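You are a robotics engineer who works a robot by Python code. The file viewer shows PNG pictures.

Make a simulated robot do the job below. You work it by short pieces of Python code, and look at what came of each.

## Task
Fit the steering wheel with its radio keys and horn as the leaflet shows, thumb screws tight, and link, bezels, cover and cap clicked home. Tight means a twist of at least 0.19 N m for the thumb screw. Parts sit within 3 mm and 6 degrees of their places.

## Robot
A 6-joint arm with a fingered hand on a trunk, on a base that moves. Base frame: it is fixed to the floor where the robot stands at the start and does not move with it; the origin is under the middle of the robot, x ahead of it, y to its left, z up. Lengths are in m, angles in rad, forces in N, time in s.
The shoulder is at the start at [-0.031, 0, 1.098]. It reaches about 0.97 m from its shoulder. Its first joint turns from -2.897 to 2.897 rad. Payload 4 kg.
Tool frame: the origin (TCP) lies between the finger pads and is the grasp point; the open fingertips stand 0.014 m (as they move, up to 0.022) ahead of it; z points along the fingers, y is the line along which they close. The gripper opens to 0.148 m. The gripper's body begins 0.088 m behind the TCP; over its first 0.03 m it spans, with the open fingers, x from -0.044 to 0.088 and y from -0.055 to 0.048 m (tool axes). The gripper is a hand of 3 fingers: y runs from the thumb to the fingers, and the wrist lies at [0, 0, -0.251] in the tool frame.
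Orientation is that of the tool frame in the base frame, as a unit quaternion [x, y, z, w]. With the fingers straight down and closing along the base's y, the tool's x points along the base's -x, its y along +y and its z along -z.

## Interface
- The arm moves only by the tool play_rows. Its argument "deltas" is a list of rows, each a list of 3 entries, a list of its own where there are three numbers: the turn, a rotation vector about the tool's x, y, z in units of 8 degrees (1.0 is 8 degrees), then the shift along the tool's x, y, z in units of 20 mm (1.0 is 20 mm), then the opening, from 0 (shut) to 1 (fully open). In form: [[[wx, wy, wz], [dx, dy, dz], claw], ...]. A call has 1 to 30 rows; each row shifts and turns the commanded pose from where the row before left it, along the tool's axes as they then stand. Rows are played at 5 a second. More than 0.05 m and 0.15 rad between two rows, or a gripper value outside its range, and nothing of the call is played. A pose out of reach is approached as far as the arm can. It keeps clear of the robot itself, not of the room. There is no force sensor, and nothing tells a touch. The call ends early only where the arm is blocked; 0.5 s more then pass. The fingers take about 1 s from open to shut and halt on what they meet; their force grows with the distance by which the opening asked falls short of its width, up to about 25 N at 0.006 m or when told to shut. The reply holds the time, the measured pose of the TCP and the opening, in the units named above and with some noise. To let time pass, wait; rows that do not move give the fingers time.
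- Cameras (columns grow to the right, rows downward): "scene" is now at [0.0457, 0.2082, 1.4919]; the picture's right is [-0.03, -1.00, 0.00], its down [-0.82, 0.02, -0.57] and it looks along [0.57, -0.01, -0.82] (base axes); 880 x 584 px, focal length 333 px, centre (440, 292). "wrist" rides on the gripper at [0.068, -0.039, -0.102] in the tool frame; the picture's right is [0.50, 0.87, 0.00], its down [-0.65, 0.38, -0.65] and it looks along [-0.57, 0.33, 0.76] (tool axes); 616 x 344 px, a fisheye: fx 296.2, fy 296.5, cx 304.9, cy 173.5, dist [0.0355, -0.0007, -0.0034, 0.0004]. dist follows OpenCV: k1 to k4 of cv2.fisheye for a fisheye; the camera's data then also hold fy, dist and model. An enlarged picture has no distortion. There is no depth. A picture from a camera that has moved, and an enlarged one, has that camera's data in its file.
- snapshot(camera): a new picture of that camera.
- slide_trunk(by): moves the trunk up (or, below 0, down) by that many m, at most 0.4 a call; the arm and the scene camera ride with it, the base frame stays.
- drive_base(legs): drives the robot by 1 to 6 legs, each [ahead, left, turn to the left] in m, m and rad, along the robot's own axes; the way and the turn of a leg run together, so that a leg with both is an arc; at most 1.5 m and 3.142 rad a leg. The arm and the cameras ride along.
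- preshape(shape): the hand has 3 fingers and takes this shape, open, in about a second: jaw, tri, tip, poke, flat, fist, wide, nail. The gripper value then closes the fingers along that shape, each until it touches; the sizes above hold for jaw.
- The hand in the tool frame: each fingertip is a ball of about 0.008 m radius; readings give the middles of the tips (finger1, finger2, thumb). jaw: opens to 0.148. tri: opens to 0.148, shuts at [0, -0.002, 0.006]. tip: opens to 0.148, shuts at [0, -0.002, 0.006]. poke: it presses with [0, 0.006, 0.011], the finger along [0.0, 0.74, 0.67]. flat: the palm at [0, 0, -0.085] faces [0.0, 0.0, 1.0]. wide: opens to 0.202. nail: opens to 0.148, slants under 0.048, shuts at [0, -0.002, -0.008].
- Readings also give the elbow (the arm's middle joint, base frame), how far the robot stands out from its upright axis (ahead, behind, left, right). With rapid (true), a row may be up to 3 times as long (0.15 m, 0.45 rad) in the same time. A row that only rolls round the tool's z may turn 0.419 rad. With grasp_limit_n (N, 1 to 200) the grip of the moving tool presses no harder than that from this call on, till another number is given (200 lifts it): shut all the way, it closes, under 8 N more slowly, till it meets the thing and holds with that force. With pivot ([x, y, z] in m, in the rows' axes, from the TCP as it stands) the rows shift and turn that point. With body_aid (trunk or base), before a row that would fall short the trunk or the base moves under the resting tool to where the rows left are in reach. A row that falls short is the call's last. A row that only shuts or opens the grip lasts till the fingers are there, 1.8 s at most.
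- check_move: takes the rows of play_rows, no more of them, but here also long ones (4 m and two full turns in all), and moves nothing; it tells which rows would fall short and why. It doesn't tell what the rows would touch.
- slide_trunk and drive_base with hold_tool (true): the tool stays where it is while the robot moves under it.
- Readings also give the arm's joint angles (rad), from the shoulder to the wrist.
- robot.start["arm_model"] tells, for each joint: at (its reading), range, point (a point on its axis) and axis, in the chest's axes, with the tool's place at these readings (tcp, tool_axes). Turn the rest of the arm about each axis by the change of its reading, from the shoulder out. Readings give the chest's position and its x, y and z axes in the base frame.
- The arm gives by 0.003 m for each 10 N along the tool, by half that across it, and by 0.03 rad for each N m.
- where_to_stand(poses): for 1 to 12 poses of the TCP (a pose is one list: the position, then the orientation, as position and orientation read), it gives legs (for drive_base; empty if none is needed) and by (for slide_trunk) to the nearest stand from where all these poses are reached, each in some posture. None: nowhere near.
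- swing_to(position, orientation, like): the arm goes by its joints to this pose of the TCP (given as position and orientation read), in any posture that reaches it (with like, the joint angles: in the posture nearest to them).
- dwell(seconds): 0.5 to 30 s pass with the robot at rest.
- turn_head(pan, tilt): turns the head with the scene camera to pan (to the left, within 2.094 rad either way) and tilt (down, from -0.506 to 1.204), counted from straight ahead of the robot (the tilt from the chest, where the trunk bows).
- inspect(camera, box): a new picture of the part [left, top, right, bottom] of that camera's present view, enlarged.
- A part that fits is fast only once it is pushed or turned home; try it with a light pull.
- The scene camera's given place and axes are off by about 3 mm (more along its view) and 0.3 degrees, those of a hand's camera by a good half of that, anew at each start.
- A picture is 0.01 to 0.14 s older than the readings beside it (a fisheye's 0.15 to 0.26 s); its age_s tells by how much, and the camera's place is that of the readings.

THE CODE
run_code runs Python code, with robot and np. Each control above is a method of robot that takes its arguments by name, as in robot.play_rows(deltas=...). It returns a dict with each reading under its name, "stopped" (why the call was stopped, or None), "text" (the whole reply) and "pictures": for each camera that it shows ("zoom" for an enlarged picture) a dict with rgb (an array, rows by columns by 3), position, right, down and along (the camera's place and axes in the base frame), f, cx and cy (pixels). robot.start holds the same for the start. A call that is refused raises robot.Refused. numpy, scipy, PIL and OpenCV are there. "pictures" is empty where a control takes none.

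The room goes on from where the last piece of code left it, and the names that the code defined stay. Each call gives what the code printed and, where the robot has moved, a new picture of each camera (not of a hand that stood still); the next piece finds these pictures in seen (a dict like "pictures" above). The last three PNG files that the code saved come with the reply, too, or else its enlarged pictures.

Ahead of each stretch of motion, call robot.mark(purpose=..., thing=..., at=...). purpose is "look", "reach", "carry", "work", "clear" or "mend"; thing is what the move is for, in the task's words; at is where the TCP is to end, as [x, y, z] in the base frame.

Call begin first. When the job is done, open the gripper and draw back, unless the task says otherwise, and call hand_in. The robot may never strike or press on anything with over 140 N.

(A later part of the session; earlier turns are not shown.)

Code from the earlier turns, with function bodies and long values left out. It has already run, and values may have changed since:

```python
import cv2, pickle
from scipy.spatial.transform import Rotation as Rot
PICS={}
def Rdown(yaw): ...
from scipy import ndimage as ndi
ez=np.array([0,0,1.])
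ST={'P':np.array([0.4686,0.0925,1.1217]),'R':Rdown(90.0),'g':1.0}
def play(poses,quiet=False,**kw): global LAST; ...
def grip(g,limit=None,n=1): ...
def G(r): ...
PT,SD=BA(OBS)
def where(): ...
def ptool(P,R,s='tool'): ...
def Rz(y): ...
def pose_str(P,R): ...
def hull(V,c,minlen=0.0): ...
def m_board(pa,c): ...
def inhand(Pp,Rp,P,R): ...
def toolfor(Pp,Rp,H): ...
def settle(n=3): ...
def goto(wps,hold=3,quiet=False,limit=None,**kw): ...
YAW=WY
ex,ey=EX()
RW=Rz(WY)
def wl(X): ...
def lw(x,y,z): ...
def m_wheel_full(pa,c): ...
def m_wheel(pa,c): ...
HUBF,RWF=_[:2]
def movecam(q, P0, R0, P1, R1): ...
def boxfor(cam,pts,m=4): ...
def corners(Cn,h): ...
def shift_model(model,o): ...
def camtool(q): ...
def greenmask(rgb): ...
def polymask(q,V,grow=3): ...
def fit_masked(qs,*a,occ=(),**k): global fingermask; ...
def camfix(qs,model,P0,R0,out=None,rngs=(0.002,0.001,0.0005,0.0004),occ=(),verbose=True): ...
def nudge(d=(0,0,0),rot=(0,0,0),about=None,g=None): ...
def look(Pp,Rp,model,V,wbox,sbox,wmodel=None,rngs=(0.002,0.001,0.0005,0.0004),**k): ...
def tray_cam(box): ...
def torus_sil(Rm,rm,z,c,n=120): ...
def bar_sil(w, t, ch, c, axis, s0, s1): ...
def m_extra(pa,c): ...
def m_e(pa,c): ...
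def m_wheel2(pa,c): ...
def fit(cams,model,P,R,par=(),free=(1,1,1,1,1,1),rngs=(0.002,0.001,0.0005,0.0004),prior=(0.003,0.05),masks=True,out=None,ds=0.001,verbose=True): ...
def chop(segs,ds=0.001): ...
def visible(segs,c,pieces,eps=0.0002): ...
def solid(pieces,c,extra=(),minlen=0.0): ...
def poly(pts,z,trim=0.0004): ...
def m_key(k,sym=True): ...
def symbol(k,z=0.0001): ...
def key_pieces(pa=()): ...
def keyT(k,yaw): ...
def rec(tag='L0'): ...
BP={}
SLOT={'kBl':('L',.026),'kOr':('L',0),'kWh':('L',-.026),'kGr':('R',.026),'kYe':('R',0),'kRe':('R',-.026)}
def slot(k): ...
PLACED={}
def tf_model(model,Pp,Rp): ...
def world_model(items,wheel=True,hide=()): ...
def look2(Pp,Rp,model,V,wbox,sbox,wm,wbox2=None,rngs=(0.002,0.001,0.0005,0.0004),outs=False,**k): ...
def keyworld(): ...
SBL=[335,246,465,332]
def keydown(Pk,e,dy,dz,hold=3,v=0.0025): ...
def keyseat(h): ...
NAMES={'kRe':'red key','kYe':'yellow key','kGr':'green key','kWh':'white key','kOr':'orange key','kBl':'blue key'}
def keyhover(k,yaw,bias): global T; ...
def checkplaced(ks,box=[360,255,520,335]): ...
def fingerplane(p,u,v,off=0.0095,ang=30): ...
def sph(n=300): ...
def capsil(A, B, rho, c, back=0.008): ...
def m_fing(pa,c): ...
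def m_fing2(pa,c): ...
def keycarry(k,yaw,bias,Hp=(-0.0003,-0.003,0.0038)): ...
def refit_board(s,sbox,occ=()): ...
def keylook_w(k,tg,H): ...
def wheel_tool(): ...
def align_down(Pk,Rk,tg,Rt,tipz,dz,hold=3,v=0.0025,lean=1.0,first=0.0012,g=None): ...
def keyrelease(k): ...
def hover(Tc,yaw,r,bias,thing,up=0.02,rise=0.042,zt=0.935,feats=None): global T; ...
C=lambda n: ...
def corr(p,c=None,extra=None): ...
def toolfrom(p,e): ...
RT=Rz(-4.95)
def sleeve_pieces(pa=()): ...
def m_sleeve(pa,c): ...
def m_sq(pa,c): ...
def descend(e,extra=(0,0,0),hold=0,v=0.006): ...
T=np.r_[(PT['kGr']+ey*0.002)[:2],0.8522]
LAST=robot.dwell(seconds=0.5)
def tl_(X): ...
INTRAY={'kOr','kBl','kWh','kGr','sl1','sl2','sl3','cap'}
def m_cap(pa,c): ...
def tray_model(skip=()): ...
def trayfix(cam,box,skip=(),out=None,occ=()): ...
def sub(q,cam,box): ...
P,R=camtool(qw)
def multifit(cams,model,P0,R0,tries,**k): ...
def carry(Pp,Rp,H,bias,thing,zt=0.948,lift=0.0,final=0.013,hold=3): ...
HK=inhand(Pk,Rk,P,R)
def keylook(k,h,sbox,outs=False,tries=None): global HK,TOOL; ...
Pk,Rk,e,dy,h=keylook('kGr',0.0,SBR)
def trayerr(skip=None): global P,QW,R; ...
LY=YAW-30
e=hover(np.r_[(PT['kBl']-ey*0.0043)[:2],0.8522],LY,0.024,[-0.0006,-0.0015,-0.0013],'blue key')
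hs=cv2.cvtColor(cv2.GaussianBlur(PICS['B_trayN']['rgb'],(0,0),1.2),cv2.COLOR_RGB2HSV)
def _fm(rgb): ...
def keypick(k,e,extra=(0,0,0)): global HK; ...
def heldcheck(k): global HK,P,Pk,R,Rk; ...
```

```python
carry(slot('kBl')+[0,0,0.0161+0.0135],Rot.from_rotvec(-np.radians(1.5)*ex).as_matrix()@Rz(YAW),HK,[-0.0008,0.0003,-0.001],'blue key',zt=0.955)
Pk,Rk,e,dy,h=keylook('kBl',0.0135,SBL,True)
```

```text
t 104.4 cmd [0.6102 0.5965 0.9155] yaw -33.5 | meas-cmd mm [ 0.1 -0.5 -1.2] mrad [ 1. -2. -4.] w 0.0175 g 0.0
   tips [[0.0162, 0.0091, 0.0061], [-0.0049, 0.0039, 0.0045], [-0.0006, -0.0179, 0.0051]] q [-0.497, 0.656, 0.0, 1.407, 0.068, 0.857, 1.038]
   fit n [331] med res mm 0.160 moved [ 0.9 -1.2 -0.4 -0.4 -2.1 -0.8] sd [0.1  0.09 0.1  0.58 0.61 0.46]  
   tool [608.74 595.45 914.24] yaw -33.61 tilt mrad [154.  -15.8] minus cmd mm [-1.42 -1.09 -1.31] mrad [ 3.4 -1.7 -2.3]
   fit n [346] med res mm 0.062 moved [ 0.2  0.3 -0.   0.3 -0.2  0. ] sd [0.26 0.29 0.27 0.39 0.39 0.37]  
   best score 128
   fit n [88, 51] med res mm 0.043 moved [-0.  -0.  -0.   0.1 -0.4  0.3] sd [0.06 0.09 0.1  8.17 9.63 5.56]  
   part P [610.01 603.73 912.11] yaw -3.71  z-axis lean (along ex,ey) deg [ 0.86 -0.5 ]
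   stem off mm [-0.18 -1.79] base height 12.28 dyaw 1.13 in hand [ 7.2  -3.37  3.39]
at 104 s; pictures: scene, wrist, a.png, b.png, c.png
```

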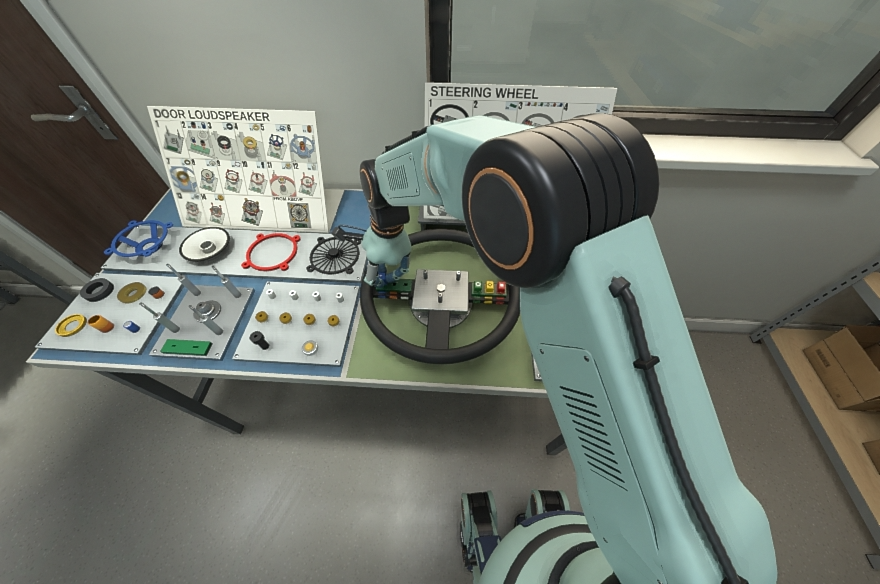

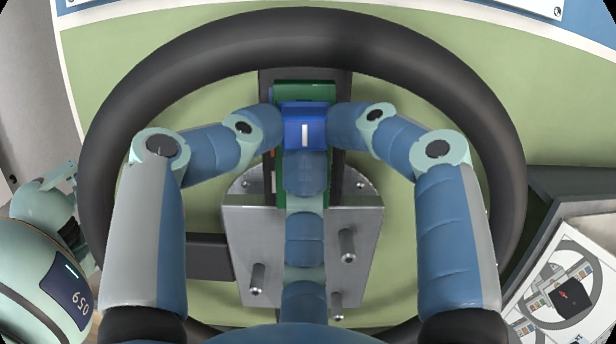

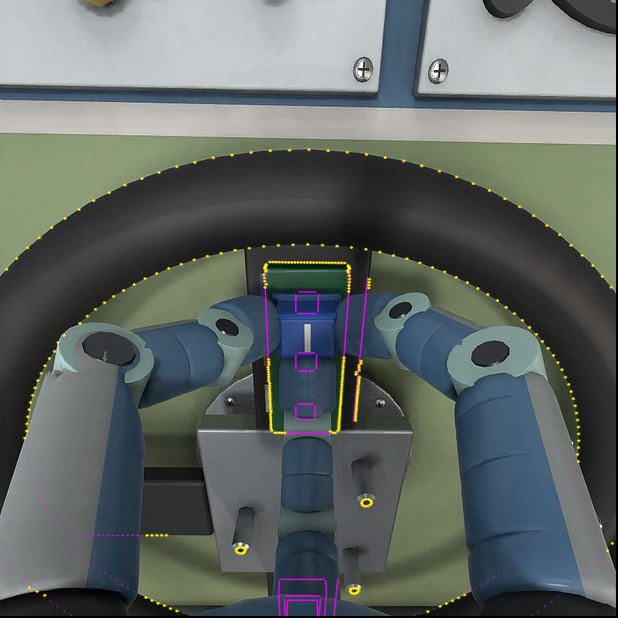

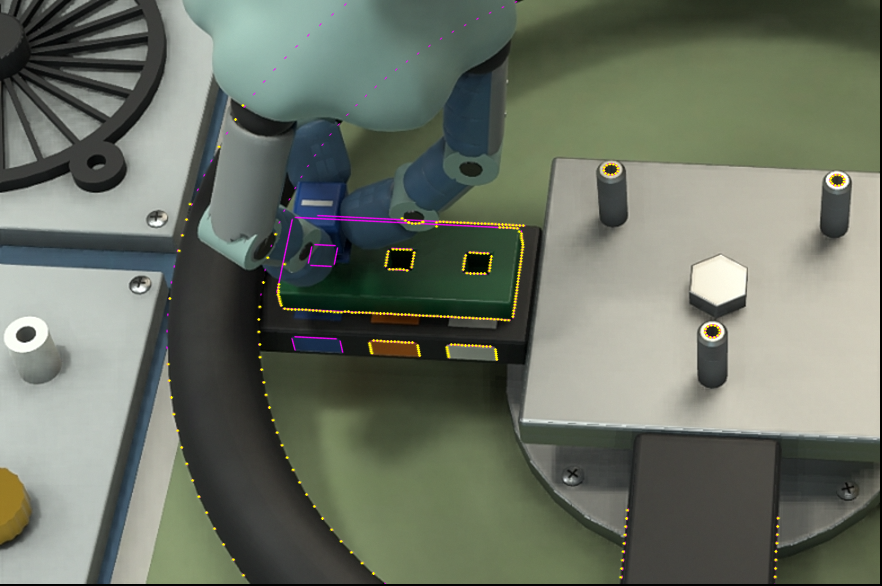

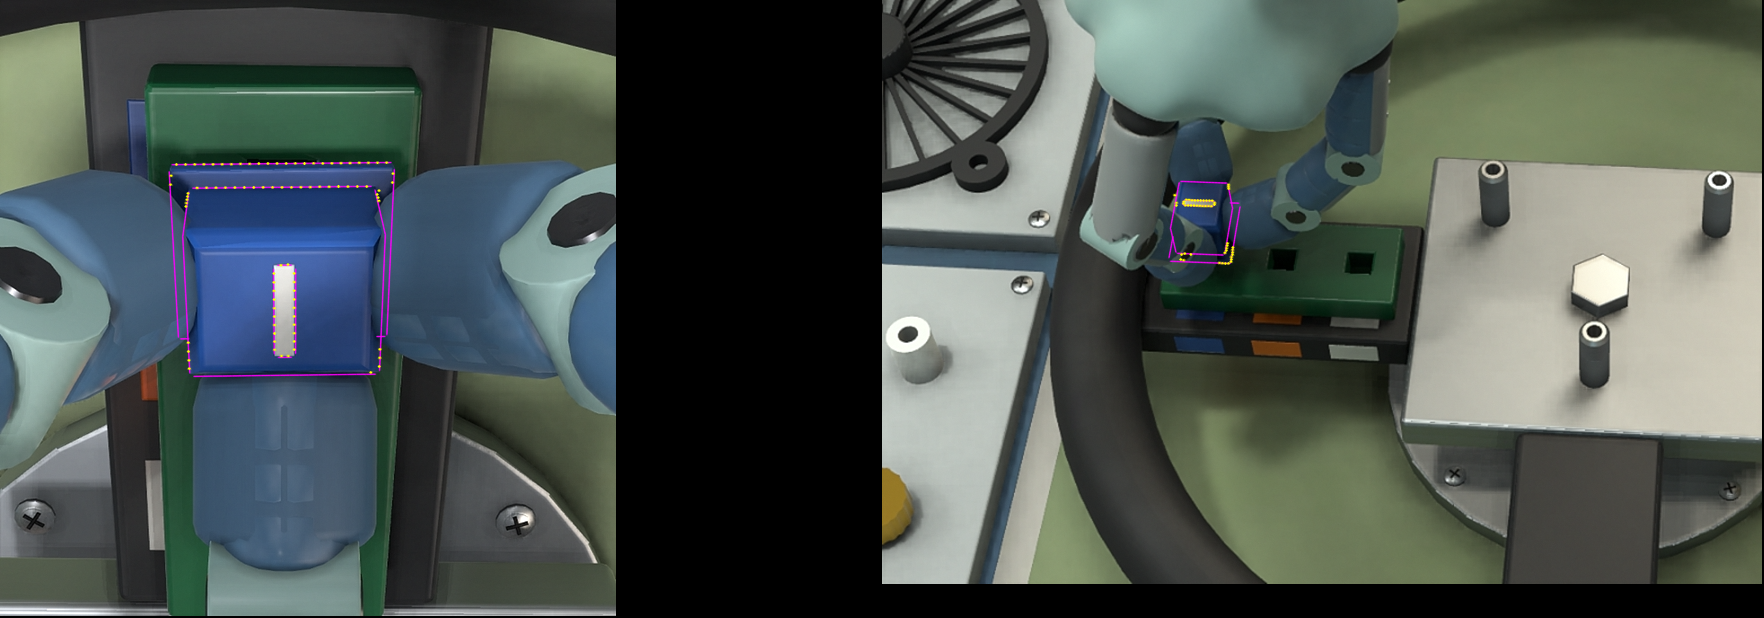

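```python
align_down(Pk,Rk,slot('kBl'),Rz(YAW),-0.022,h-0.0012,lean=0.0)
Pk,Rk,e,dy,h=keylook('kBl',0.0012,SBL)
```

```text
t 106.1 cmd [0.6103 0.5983 0.9045] yaw -34.7 | meas-cmd mm [ 1.2  0.2 -1.5] mrad [ 1. -1.  2.] w 0.0174 g 0.0
   tips [[0.0149, 0.0094, 0.0052], [-0.0065, 0.0028, 0.0052], [-0.0006, -0.0179, 0.0051]] q [-0.499, 0.674, 0.0, 1.408, 0.068, 0.834, 1.058]
   fit n [308] med res mm 0.126 moved [ 1.4 -0.4  0.1 -0.5 -1.7 -0.8] sd [0.09 0.1  0.12 0.75 0.6  0.52]  
   tool [609.05 597.29 903.43] yaw -34.58 tilt mrad [152.7 -18.8] minus cmd mm [-1.29 -1.   -1.04] mrad [ 2.4 -2.3  1.6]
   fit n [309] med res mm 0.052 moved [ 0.1  0.3 -0.   0.3 -0.2 -0. ] sd [0.27 0.29 0.27 0.39 0.39 0.37]  
   best score 94
   fit n [73, 54] med res mm 0.107 moved [-0.  -0.   0.  -4.3  0.6  5.5] sd [ 0.06  0.1   0.11  9.13 11.35  8.13]  
   part P [610.11 605.51 901.52] yaw -5.94  z-axis lean (along ex,ey) deg [0.88 1.08]
   stem off mm [-0.24 -0.62] base height 1.68 dyaw -1.10 in hand [ 7.   -3.64  3.16]
at 106 s; pictures: scene, wrist, c.png
```

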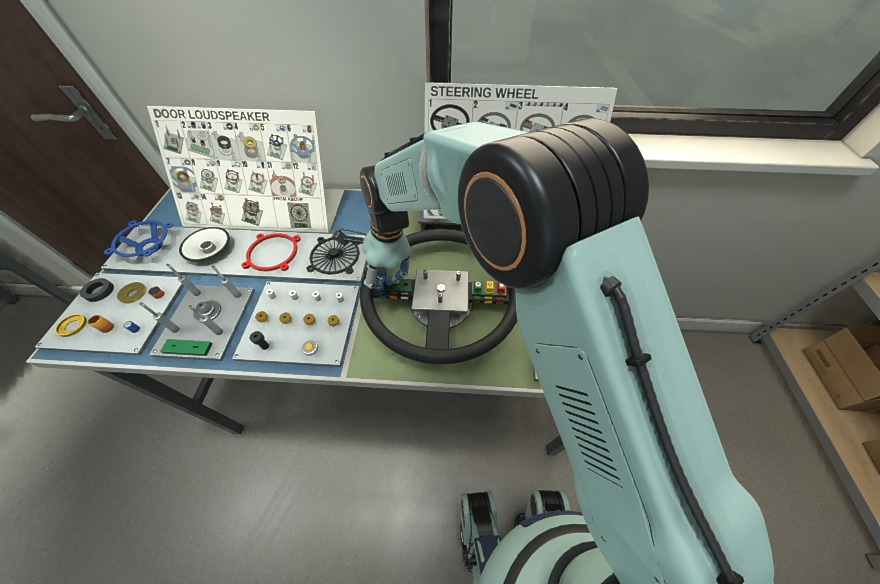

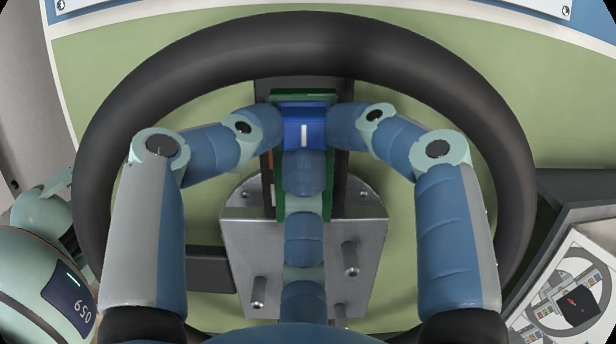

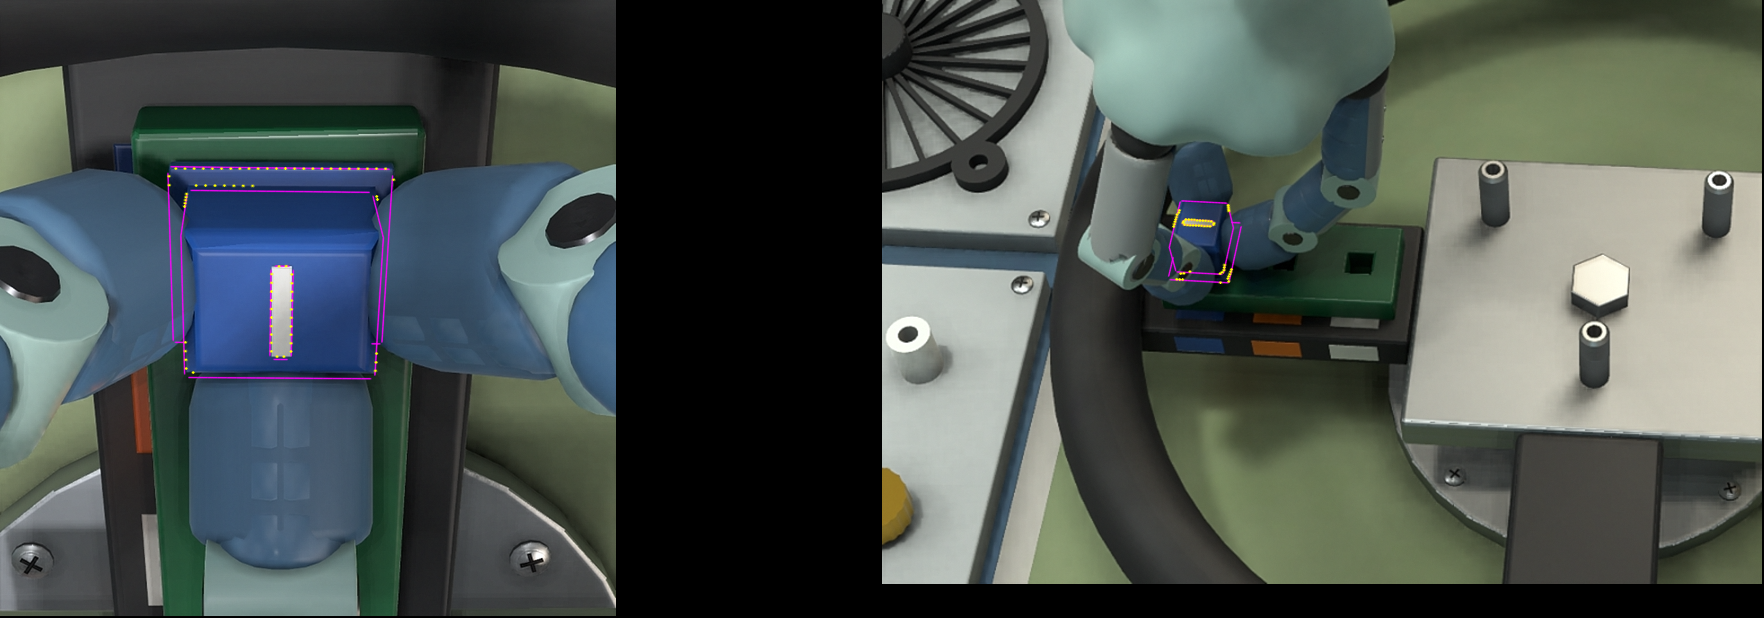

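```python
def leanrelease(k,r=0.0235):
    robot.mark(purpose='clear',thing=NAMES[k],at=(ST['P']+[0,0,0.04]).tolist())
    g=G(r); play([nudge((0,0,0.0004),g=g),nudge((0,0,0.0025),g=g),nudge((0,0,0.005),g=g)],quiet=True)
    PLACED[k]=(slot(k)+[0,0,0.0161],BP[SLOT[k][0]][1],m_key(k))
leanrelease('kBl')
e=hover(np.r_[(PT['kOr']-ey*0.0040)[:2],0.8522],LY,0.024,[-0.0012,-0.0016,-0.0017],'orange key',zt=0.945)
checkplaced(['kBl'])
```

```text
t 111.5 cmd [0.4943 0.2471 0.8739] yaw -34.9 | meas-cmd mm [ 0.8 -0.5 -1. ] mrad [ 0.  0. -3.] w 0.0327 g 0.216
   tips [[0.0196, 0.0127, 0.0056], [-0.021, 0.012, 0.0058], [-0.0003, -0.0249, 0.0052]] q [0.084, 0.354, 0.0, 2.128, 0.026, 0.506, 0.504]
   fit n [585] med res mm 0.094 moved [ 0.8 -0.4  0.3 -0.8 -0.6  3. ] sd [0.11 0.05 0.09 0.44 0.61 0.31]  
   tool [492.96 245.24 872.63] yaw -35.10 tilt mrad [0.6 0.3] minus cmd mm [-1.31 -1.84 -1.27] mrad [ 0.6  0.3 -3.5]
err [-0.09 -0.25 20.43]
kBl offset y,z mm [ 0.52 -0.02] P [610.03 606.24 899.82] yaw -6.07  z-axis lean (along ex,ey) deg [ 0.2  -0.15]
at 112 s; pictures: scene, wrist, a.png
```

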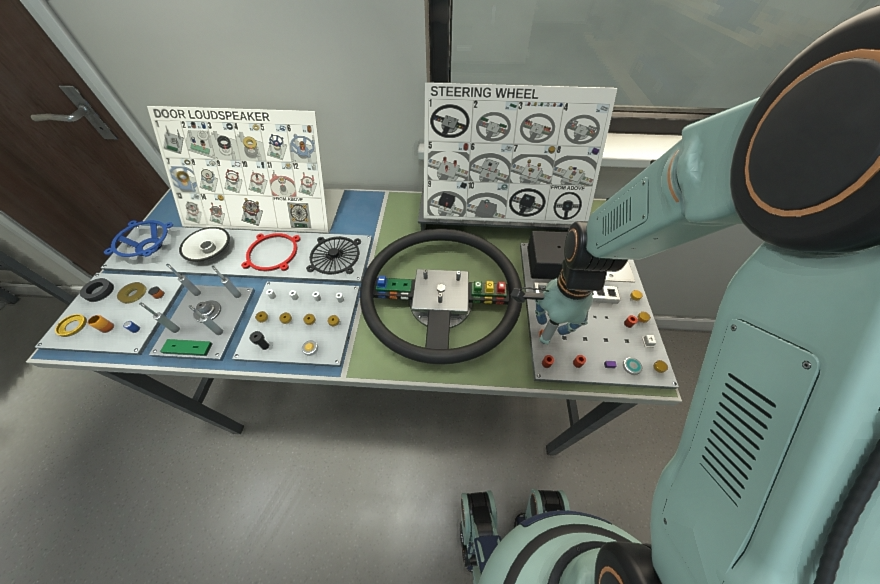

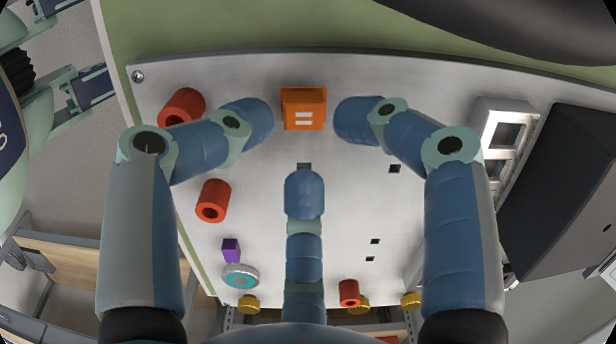

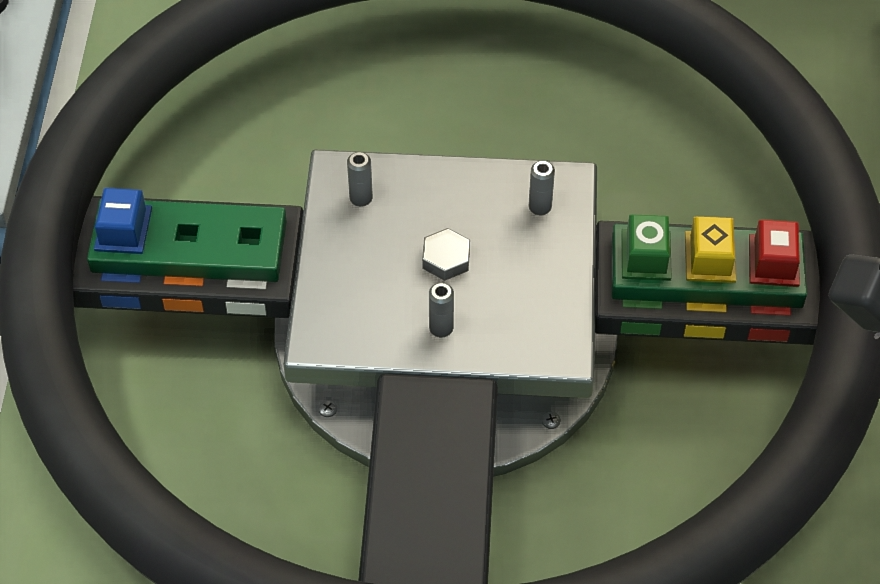

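```python
def update_board(s,pic):
    qs,=camfix([corr(pic)],m_wheel2,HUBF,RWF,verbose=False); oc=[V@Rp.T+Pp for Pp,Rp,m in PLACED.values() for V in key_pieces()]
    Pb,Rb,_=fit_masked([qs],m_board,*BP[s],free=(1,1,0,0,0,1),rngs=(0.001,0.0005,0.0004),occ=oc,verbose=False); BP[s]=(Pb,Rb); print('board',s,pose_str(Pb,Rb),(wl(Pb)*1e3).round(2))
update_board('L',PICS['a'])
descend(e); grip(0.0,limit=6); play(settle(3)); INTRAY.discard('kOr')
robot.mark(purpose='carry',thing='orange key',at=(slot('kOr')+[0,0,0.02]).tolist())
goto([nudge((0,0,0.02))],v=0.007,vstart=0.003,acc=0.003,vend=0.005)
HK=(Rdown(LY).T@(ey*0.0065-ez*0.003),Rdown(LY).T@Rot.from_rotvec(-np.radians(5)*ex).as_matrix()@RT)
heldcheck('kOr')
```

```text
board L P [607.87 580.16 883.67] yaw -4.86  z-axis lean (along ex,ey) deg [ 0.2  -0.14] [ -0.42 107.05  10.38]
t 114.1 cmd [0.4944 0.2473 0.8535] yaw -34.9 | meas-cmd mm [ 1.3 -1.4 -1.7] mrad [ 0.  0. -3.] w 0.0165 g 0.0
   tips [[0.0163, 0.0099, 0.007], [-0.0084, 0.0048, 0.006], [0.0, -0.02, 0.0072]] q [0.082, 0.403, 0.0, 2.126, 0.028, 0.459, 0.504]
t 114.8 cmd [0.4944 0.2473 0.8535] yaw -34.9 | meas-cmd mm [ 1.2 -1.3 -1.8] mrad [ 0.  0. -1.] w 0.0159 g 0.0
   tips [[0.0152, 0.009, 0.0059], [-0.0087, 0.0042, 0.0052], [-0.0005, -0.0195, 0.0058]] q [0.082, 0.403, 0.0, 2.126, 0.028, 0.459, 0.504]
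t 116.3 cmd [0.4944 0.2473 0.8735] yaw -34.9 | meas-cmd mm [ 2.1 -0.2 -1.8] mrad [ 0.  0. -3.] w 0.0174 g 0.0
   tips [[0.0166, 0.0094, 0.0055], [-0.0088, 0.0035, 0.0046], [-0.0005, -0.0195, 0.0058]] q [0.082, 0.356, 0.0, 2.124, 0.026, 0.506, 0.506]
   fit n [384] med res mm 0.092 moved [ 1.1  0.7 -0.9 -0.6 -1.7  1.6] sd [0.14 0.08 0.13 0.56 0.77 0.43]  
   tool [493.9  245.64 872.13] yaw -35.10 tilt mrad [ 1.4 -2.8] minus cmd mm [-0.48 -1.69 -1.34] mrad [ 1.4 -2.8 -3.4]
   fit n [722] med res mm 0.093 moved [0.3 0.1 0.1 0.2 0.2 0.5] sd [0.25 0.19 0.27 0.32 0.37 0.19]  
   best score 137
   fit n [119, 44] med res mm 0.064 moved [ 0.   0.1  0.1  0.4 11.5 -5.5] sd [ 0.08  0.18  0.25  6.6  11.97  7.28]  
P [494.38 250.96 869.55] yaw -5.57  z-axis lean (along ex,ey) deg [1.1  2.52] in hand [ 4.6126 -2.6746  2.5973]
at 116 s; pictures: scene, wrist, c.png
```

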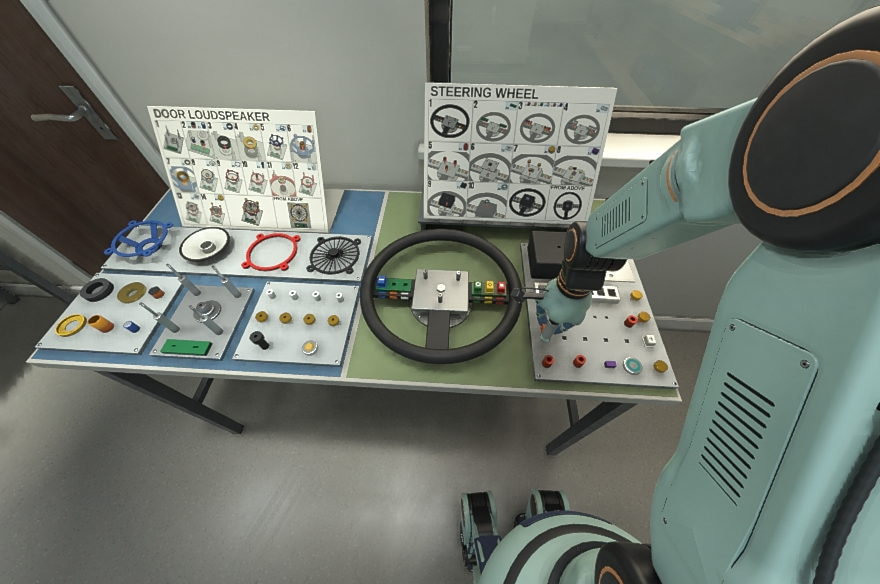

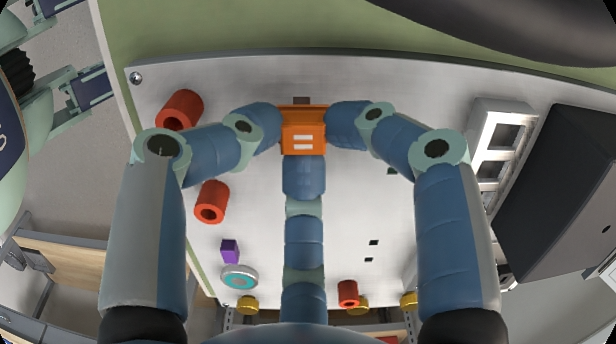

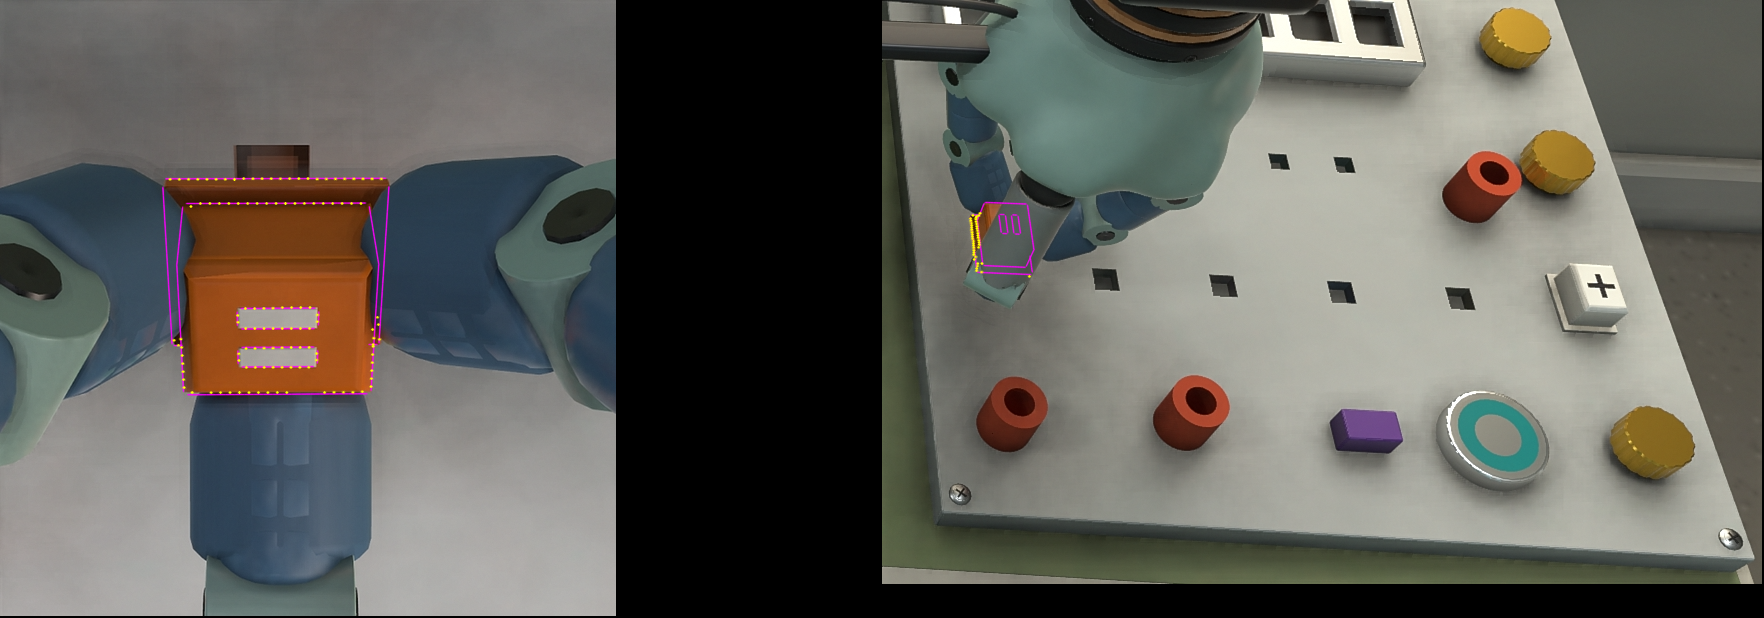

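```python
HK=(HK[0],R.T@Rot.from_rotvec(-np.radians(0.8)*ey).as_matrix()@Rk)
carry(slot('kOr')+[0,0,0.0161+0.013],Rz(YAW),HK,[-0.0013,-0.001,-0.0012],'orange key',zt=0.955)
Pk,Rk,e,dy,h=keylook('kOr',0.013,SBL)
```

```text
t 120.2 cmd [0.6087 0.5757 0.9163] yaw -34.4 | meas-cmd mm [ 0.8 -1.  -2.1] mrad [-1.  1. -0.] w 0.0174 g 0.0
   tips [[0.0156, 0.0088, 0.005], [-0.0088, 0.0035, 0.0046], [-0.0005, -0.0195, 0.0058]] q [-0.508, 0.661, 0.0, 1.386, -0.051, 0.929, 1.133]
   fit n [552] med res mm 0.197 moved [ 0.5 -0.1  0.  -3.4 -1.8 -0.3] sd [0.06 0.05 0.07 0.34 0.43 0.35]  
   tool [607.38 574.68 914.63] yaw -34.44 tilt mrad [46. -7.] minus cmd mm [-1.37 -1.05 -1.69] mrad [ 1.1  4.4 -0.4]
   fit n [366] med res mm 0.065 moved [ 0.2  0.3 -0.1  0.3 -0.2 -0.1] sd [0.27 0.29 0.27 0.38 0.39 0.35]  
   best score 178
   fit n [116, 93] med res mm 0.054 moved [ 0.   0.   0.   0.4  0.8 -0.5] sd [0.06 0.03 0.07 4.89 9.02 5.17]  
   part P [607.83 580.24 912.3 ] yaw -4.57  z-axis lean (along ex,ey) deg [-0.66  0.11]
   stem off mm [0.21 0.04] base height 12.53 dyaw 0.29 in hand [ 4.74 -2.72  2.58]
at 120 s; pictures: scene, wrist, c.png
```

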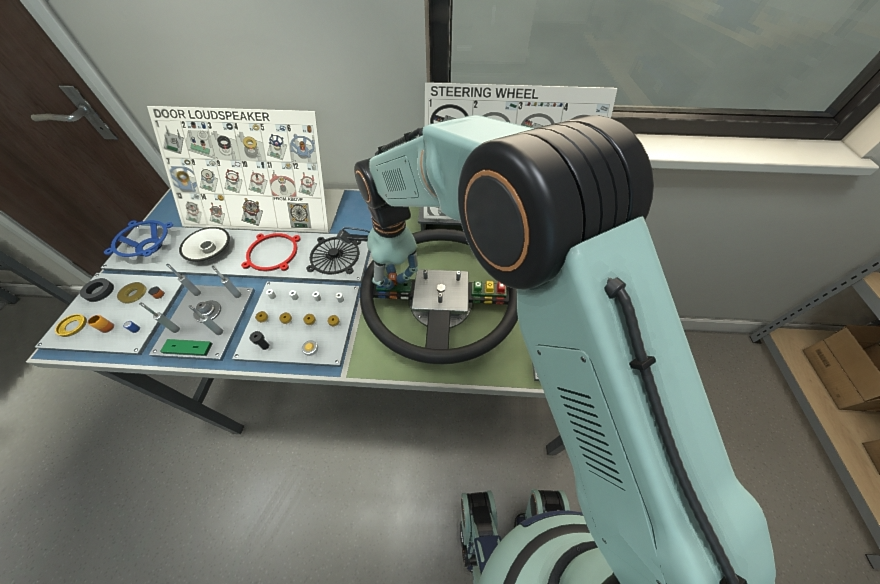

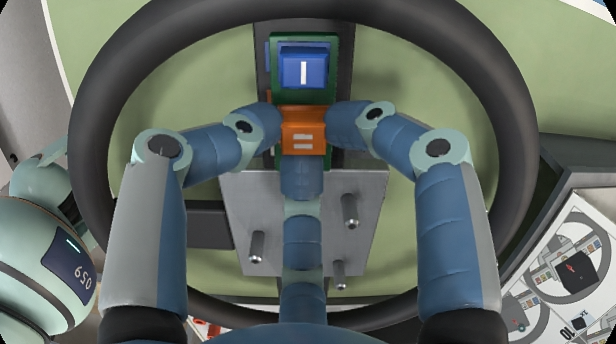

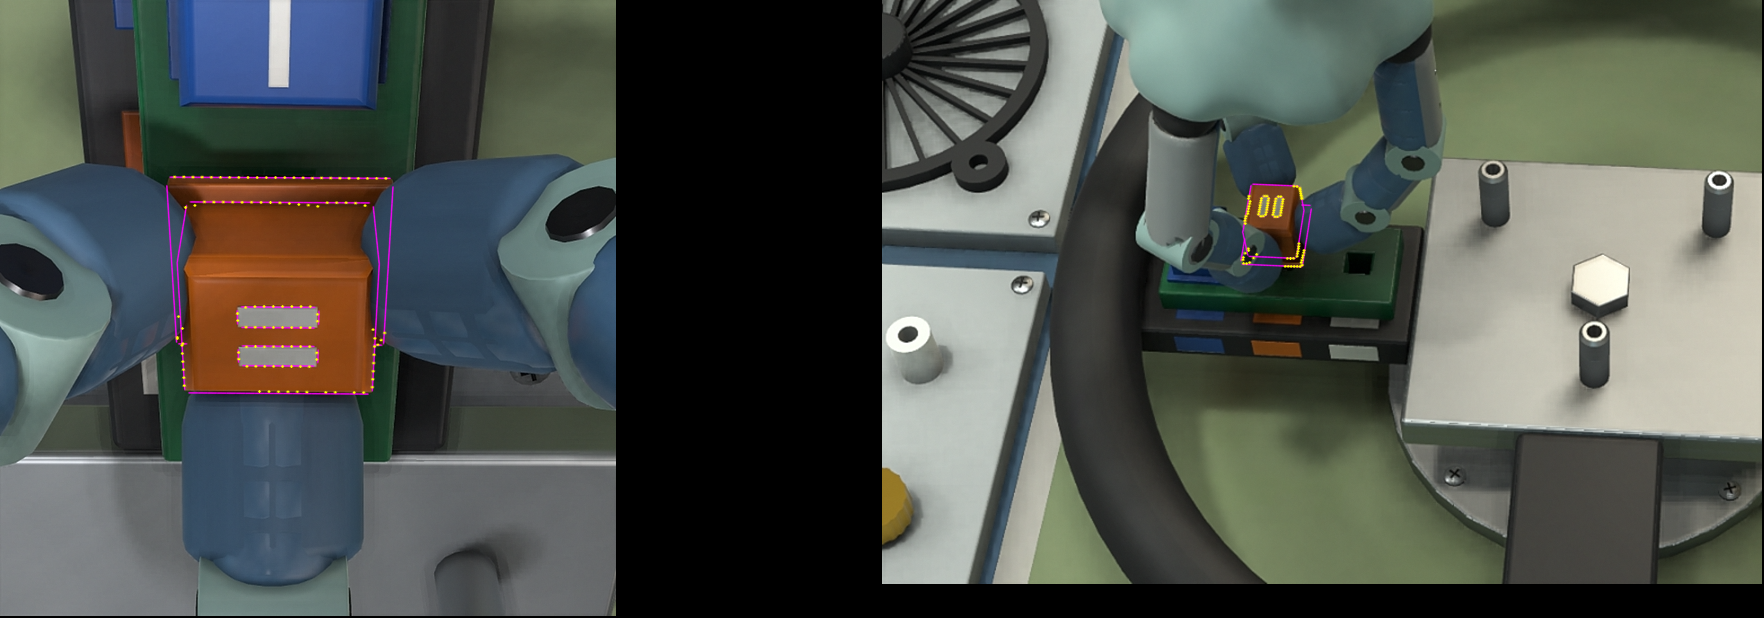

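```python
align_down(Pk,Rk,slot('kOr'),Rz(YAW),-0.022,h-0.0002,lean=0.0)
Pk,Rk,e,dy,h=keylook('kOr',0.0003,SBL)
```

```text
t 122.1 cmd [0.6085 0.5757 0.904 ] yaw -34.7 | meas-cmd mm [-0.   0.2 -3. ] mrad [-1.  1.  5.] w 0.0172 g 0.0
   tips [[0.0156, 0.0088, 0.005], [-0.0088, 0.0035, 0.0046], [0.0007, -0.0181, 0.006]] q [-0.506, 0.679, 0.0, 1.391, -0.052, 0.906, 1.133]
   fit n [515] med res mm 0.231 moved [ 2.2  1.3 -1.  -0.1 -1.  -1.5] sd [0.06 0.04 0.09 0.36 0.53 0.45]  
   tool [607.26 574.76 902.25] yaw -34.41 tilt mrad [45.5 -7.3] minus cmd mm [-1.24 -0.95 -1.73] mrad [0.6 4.1 6. ]
   fit n [336] med res mm 0.151 moved [ 0.1  0.3  0.   0.5 -0.2 -0.3] sd [0.27 0.29 0.27 0.39 0.39 0.37]  
   best score 182
   fit n [122, 92] med res mm 0.051 moved [ 0.  -0.  -0.   0.5  6.2 -1.1] sd [0.06 0.03 0.06 4.45 9.04 5.08]  
   part P [607.96 580.4  900.01] yaw -3.74  z-axis lean (along ex,ey) deg [-0.9  0.5]
   stem off mm [0.41 0.06] base height 0.24 dyaw 1.13 in hand [ 4.95 -2.57  2.5 ]
at 122 s; pictures: scene, wrist, c.png
```

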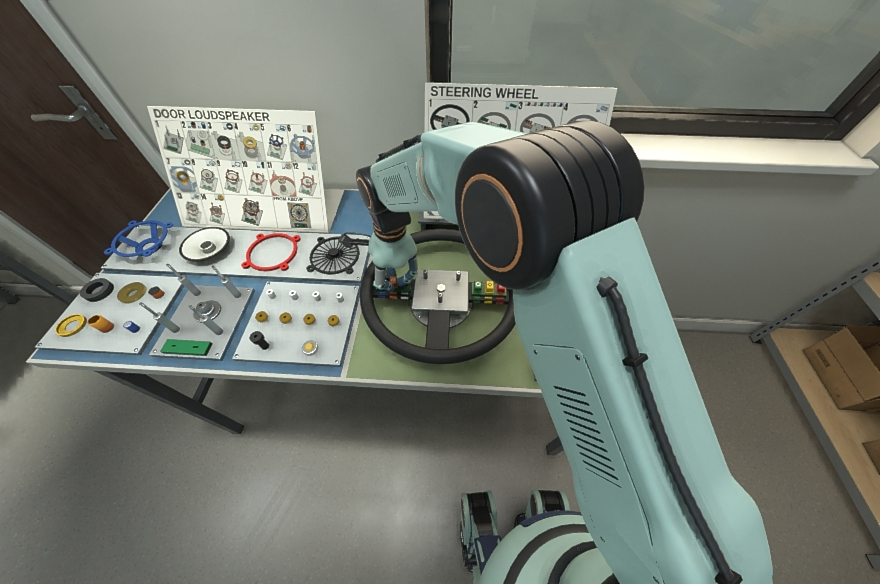

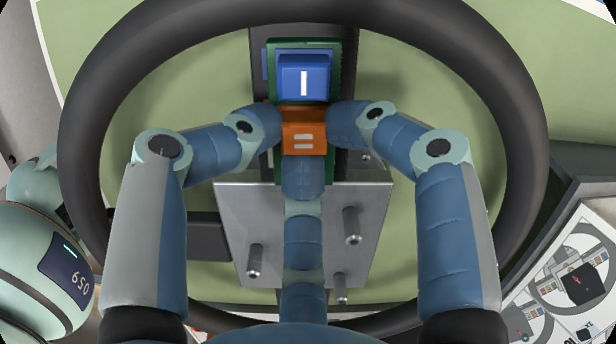

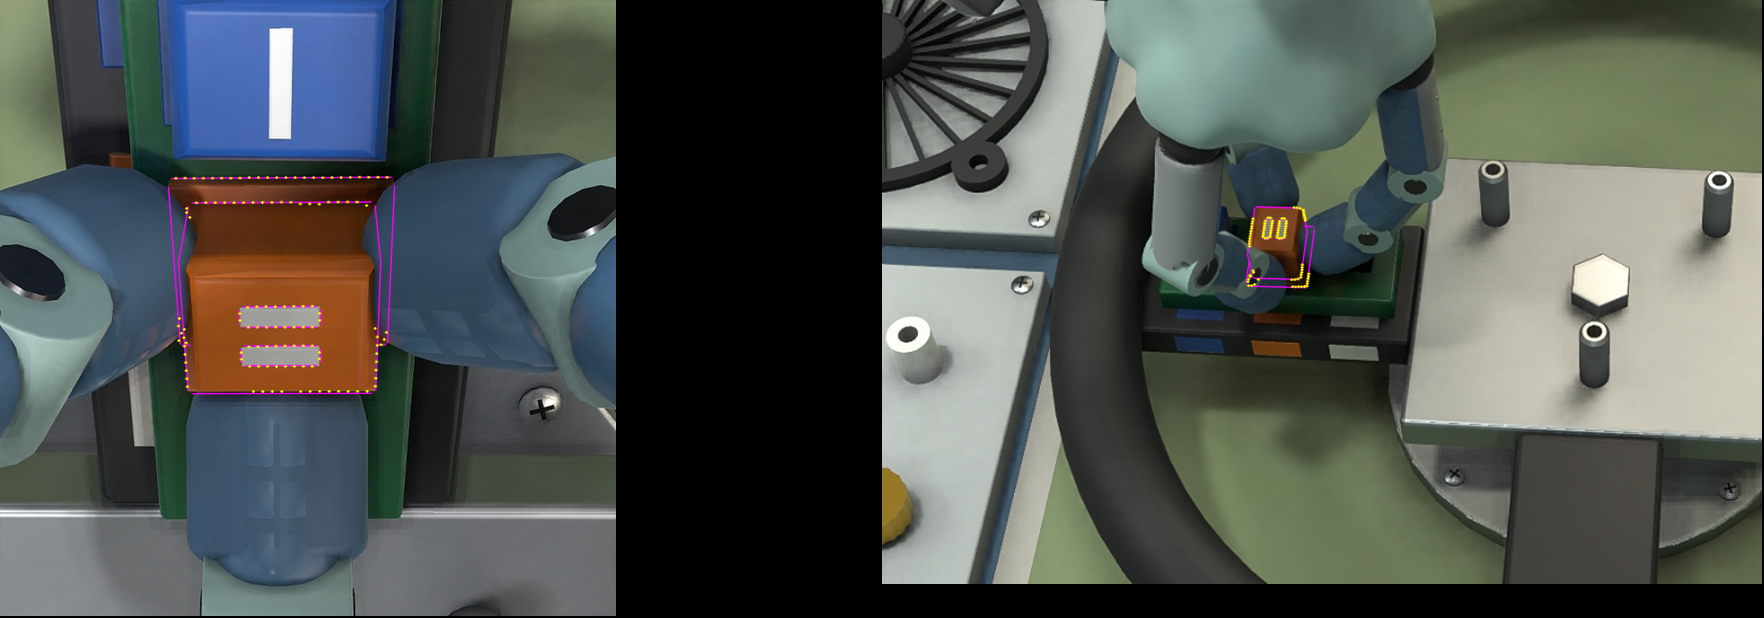

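```python
leanrelease('kOr')
e=hover(np.r_[(PT['kWh']-ey*0.0040)[:2],0.8522],LY,0.0232,[-0.0012,-0.0022,-0.0017],'white key',zt=0.945)
checkplaced(['kBl','kOr']); update_board('L',PICS['a'])
```

```text
t 128.6 cmd [0.4747 0.0233 0.8739] yaw -34.9 | meas-cmd mm [ 0.9 -1.7 -1.5] mrad [1. 3. 1.] w 0.0317 g 0.205
   tips [[0.0209, 0.0127, 0.0058], [-0.0203, 0.0115, 0.0049], [0.0006, -0.0246, 0.006]] q [0.59, 0.475, 0.0, 1.927, 0.152, 0.62, -0.099]
   fit n [355] med res mm 0.114 moved [ 0.7  0.9  1.6 -0.3 -0.1  1.9] sd [0.16 0.16 0.13 1.1  1.09 0.69]  
   tool [473.69  20.45 871.94] yaw -34.92 tilt mrad [4.4 0.7] minus cmd mm [-1.   -2.9  -1.96] mrad [ 4.4  0.7 -0.4]
err [ 0.26 -0.68 19.74]
kBl offset y,z mm [0.64 0.06] P [610.03 606.37 899.89] yaw -5.47  z-axis lean (along ex,ey) deg [ 0.2  -0.14]
kOr offset y,z mm [0.07 0.02] P [607.87 580.23 899.79] yaw -4.74  z-axis lean (along ex,ey) deg [ 0.2  -0.14]
board L P [608.33 580.36 883.67] yaw -4.42  z-axis lean (along ex,ey) deg [ 0.2  -0.14] [  0.01 107.3   10.38]
at 129 s; pictures: scene, wrist, a.png
```

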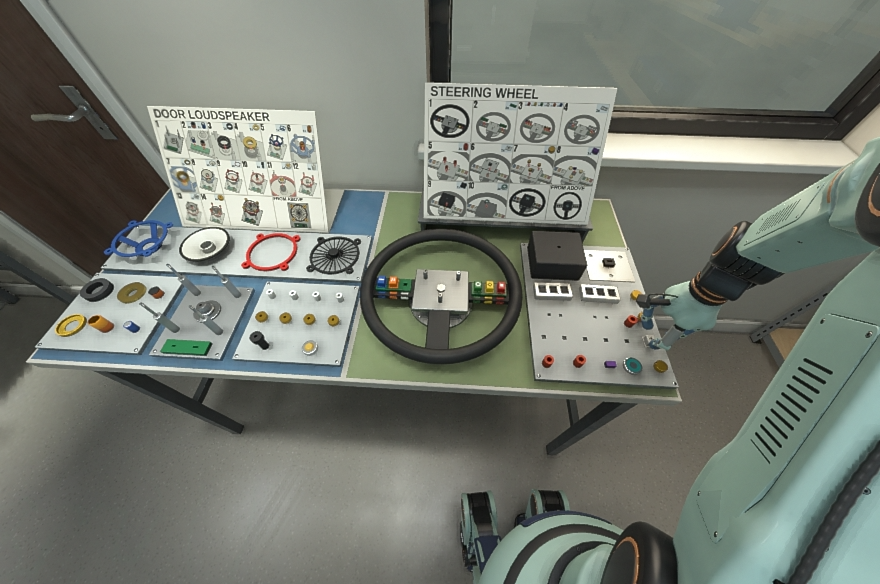

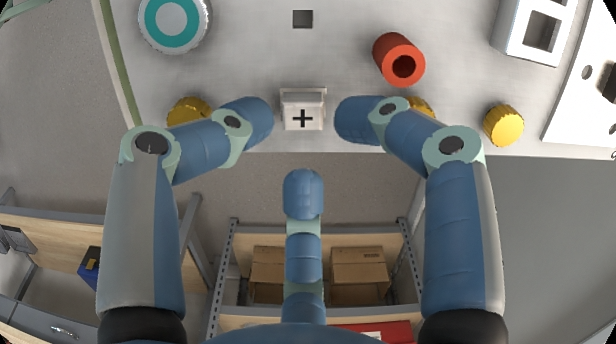

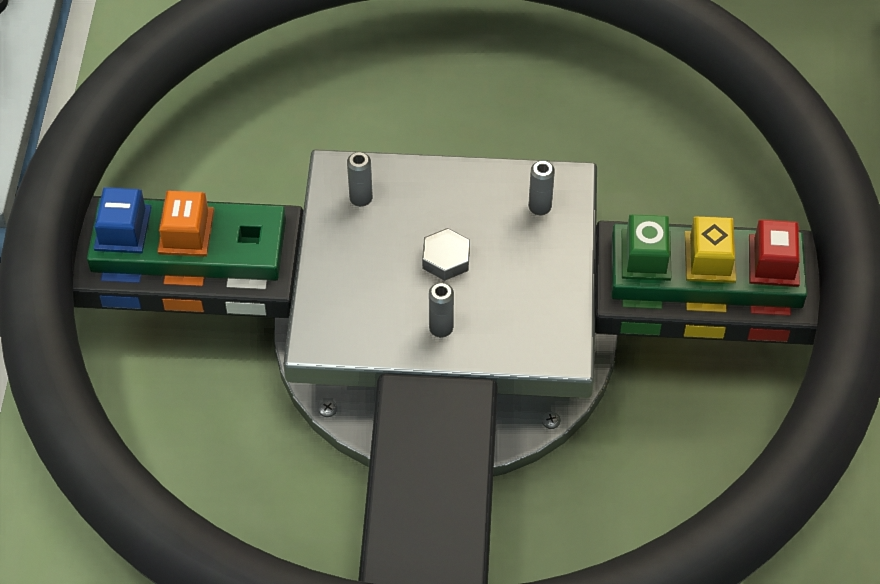

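```python
for k in ('kBl','kOr'): PLACED[k]=(slot(k)+[0,0,0.0161],BP['L'][1],m_key(k))
descend(e); grip(0.0,limit=6); play(settle(3)); INTRAY.discard('kWh')
qw=trayfix('wrist',[100,0,520,270],['kWh']); P,R=camtool(qw); ptool(P,R)
Pk,Rk,_=fit([sub(qw,'wrist',[240,70,380,205])],m_key('kWh'),PT['kWh']+[0,0.0005,0.0005],RT,free=(1,1,0,1,1,1),out='a.png',prior=(0.003,0.1),rngs=(0.002,0.001,0.0005)); print(pose_str(Pk,Rk),inhand(Pk,Rk,P,R)[0]*1e3)
assert LAST['width']>0.012
HK=(Rdown(LY).T@(ey*0.0053-ez*0.0028),Rdown(LY).T@Rot.from_rotvec(-np.radians(2.5)*ex).as_matrix()@Rz(YAW))
carry(slot('kWh')+[0,0,0.0161+0.014],Rz(YAW),HK,[-0.0013,-0.001,-0.0016],'white key',zt=0.957,lift=0.02)
Pk,Rk,e,dy,h=keylook('kWh',0.014,SBL)
```

```text
t 131.0 cmd [0.4745 0.024  0.8542] yaw -34.9 | meas-cmd mm [ 2.1 -0.5 -2.9] mrad [1. 3. 1.] w 0.0203 g 0.0
   tips [[0.0181, 0.0115, 0.0057], [-0.0111, 0.0057, 0.0062], [0.0003, -0.0195, 0.0065]] q [0.585, 0.515, 0.0, 1.932, 0.162, 0.574, -0.106]
t 131.8 cmd [0.4745 0.024  0.8542] yaw -34.9 | meas-cmd mm [ 2.1 -0.7 -2.8] mrad [1. 3. 1.] w 0.0186 g 0.0
   tips [[0.0157, 0.0101, 0.0047], [-0.0063, 0.0039, 0.0047], [0.0005, -0.0189, 0.0052]] q [0.585, 0.515, 0.0, 1.932, 0.161, 0.574, -0.106]
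   fit n [196] med res mm 0.130 moved [ 1.8  0.7  0.1 -0.4  0.1  1.7] sd [0.15 0.15 0.12 1.16 1.14 0.88]  
   tool [473.31  21.64 852.9 ] yaw -34.92 tilt mrad [ 4.8 -0.8] minus cmd mm [-1.18 -2.39 -1.26] mrad [ 4.8 -0.8 -0.4]
   fit n [86] med res mm 0.067 moved [ 0.1  0.1  0.  -3.7 -4.8  2. ] sd [ 0.06  0.11 11.16 10.46  7.87]  
P [473.93  25.75 849.06] yaw -4.83  z-axis lean (along ex,ey) deg [-0.29  0.19] [ 3.7075 -1.8332  3.8574]
t 137.1 cmd [0.6072 0.55   0.9179] yaw -34.9 | meas-cmd mm [ 0.7 -1.4 -1.5] mrad [-2.  3. -1.] w 0.0192 g 0.0
   tips [[0.0155, 0.0096, 0.005], [-0.0064, 0.0037, 0.0063], [0.0008, -0.0175, 0.0049]] q [-0.468, 0.627, 0.0, 1.443, -0.042, 0.915, 1.098]
   fit n [779] med res mm 0.242 moved [ 0.9  0.3 -0.2 -2.2 -1.7  0.3] sd [0.07 0.05 0.08 0.33 0.48 0.29]  
   tool [605.32 548.12 916.48] yaw -34.97 tilt mrad [43.7 -0.5] minus cmd mm [-1.84 -1.92 -1.4 ] mrad [ 0.2  3.3 -1.6]
   fit n [517] med res mm 0.103 moved [ 0.3  0.4 -0.2  0.1 -0.1 -0.2] sd [0.27 0.29 0.26 0.38 0.39 0.35]  
   best score 147
   fit n [94, 73] med res mm 0.058 moved [ 0.  -0.  -0.  -0.1  0.2 -0.1] sd [0.05 0.05 0.08 5.84 8.25 5.62]  
   part P [606.47 554.97 914.02] yaw -4.66  z-axis lean (along ex,ey) deg [1.21 2.32]
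   stem off mm [-0.36 -0.35] base height 14.32 dyaw -0.23 in hand [ 6.18 -2.92  2.75]
at 137 s; pictures: scene, wrist, a.png, c.png
```

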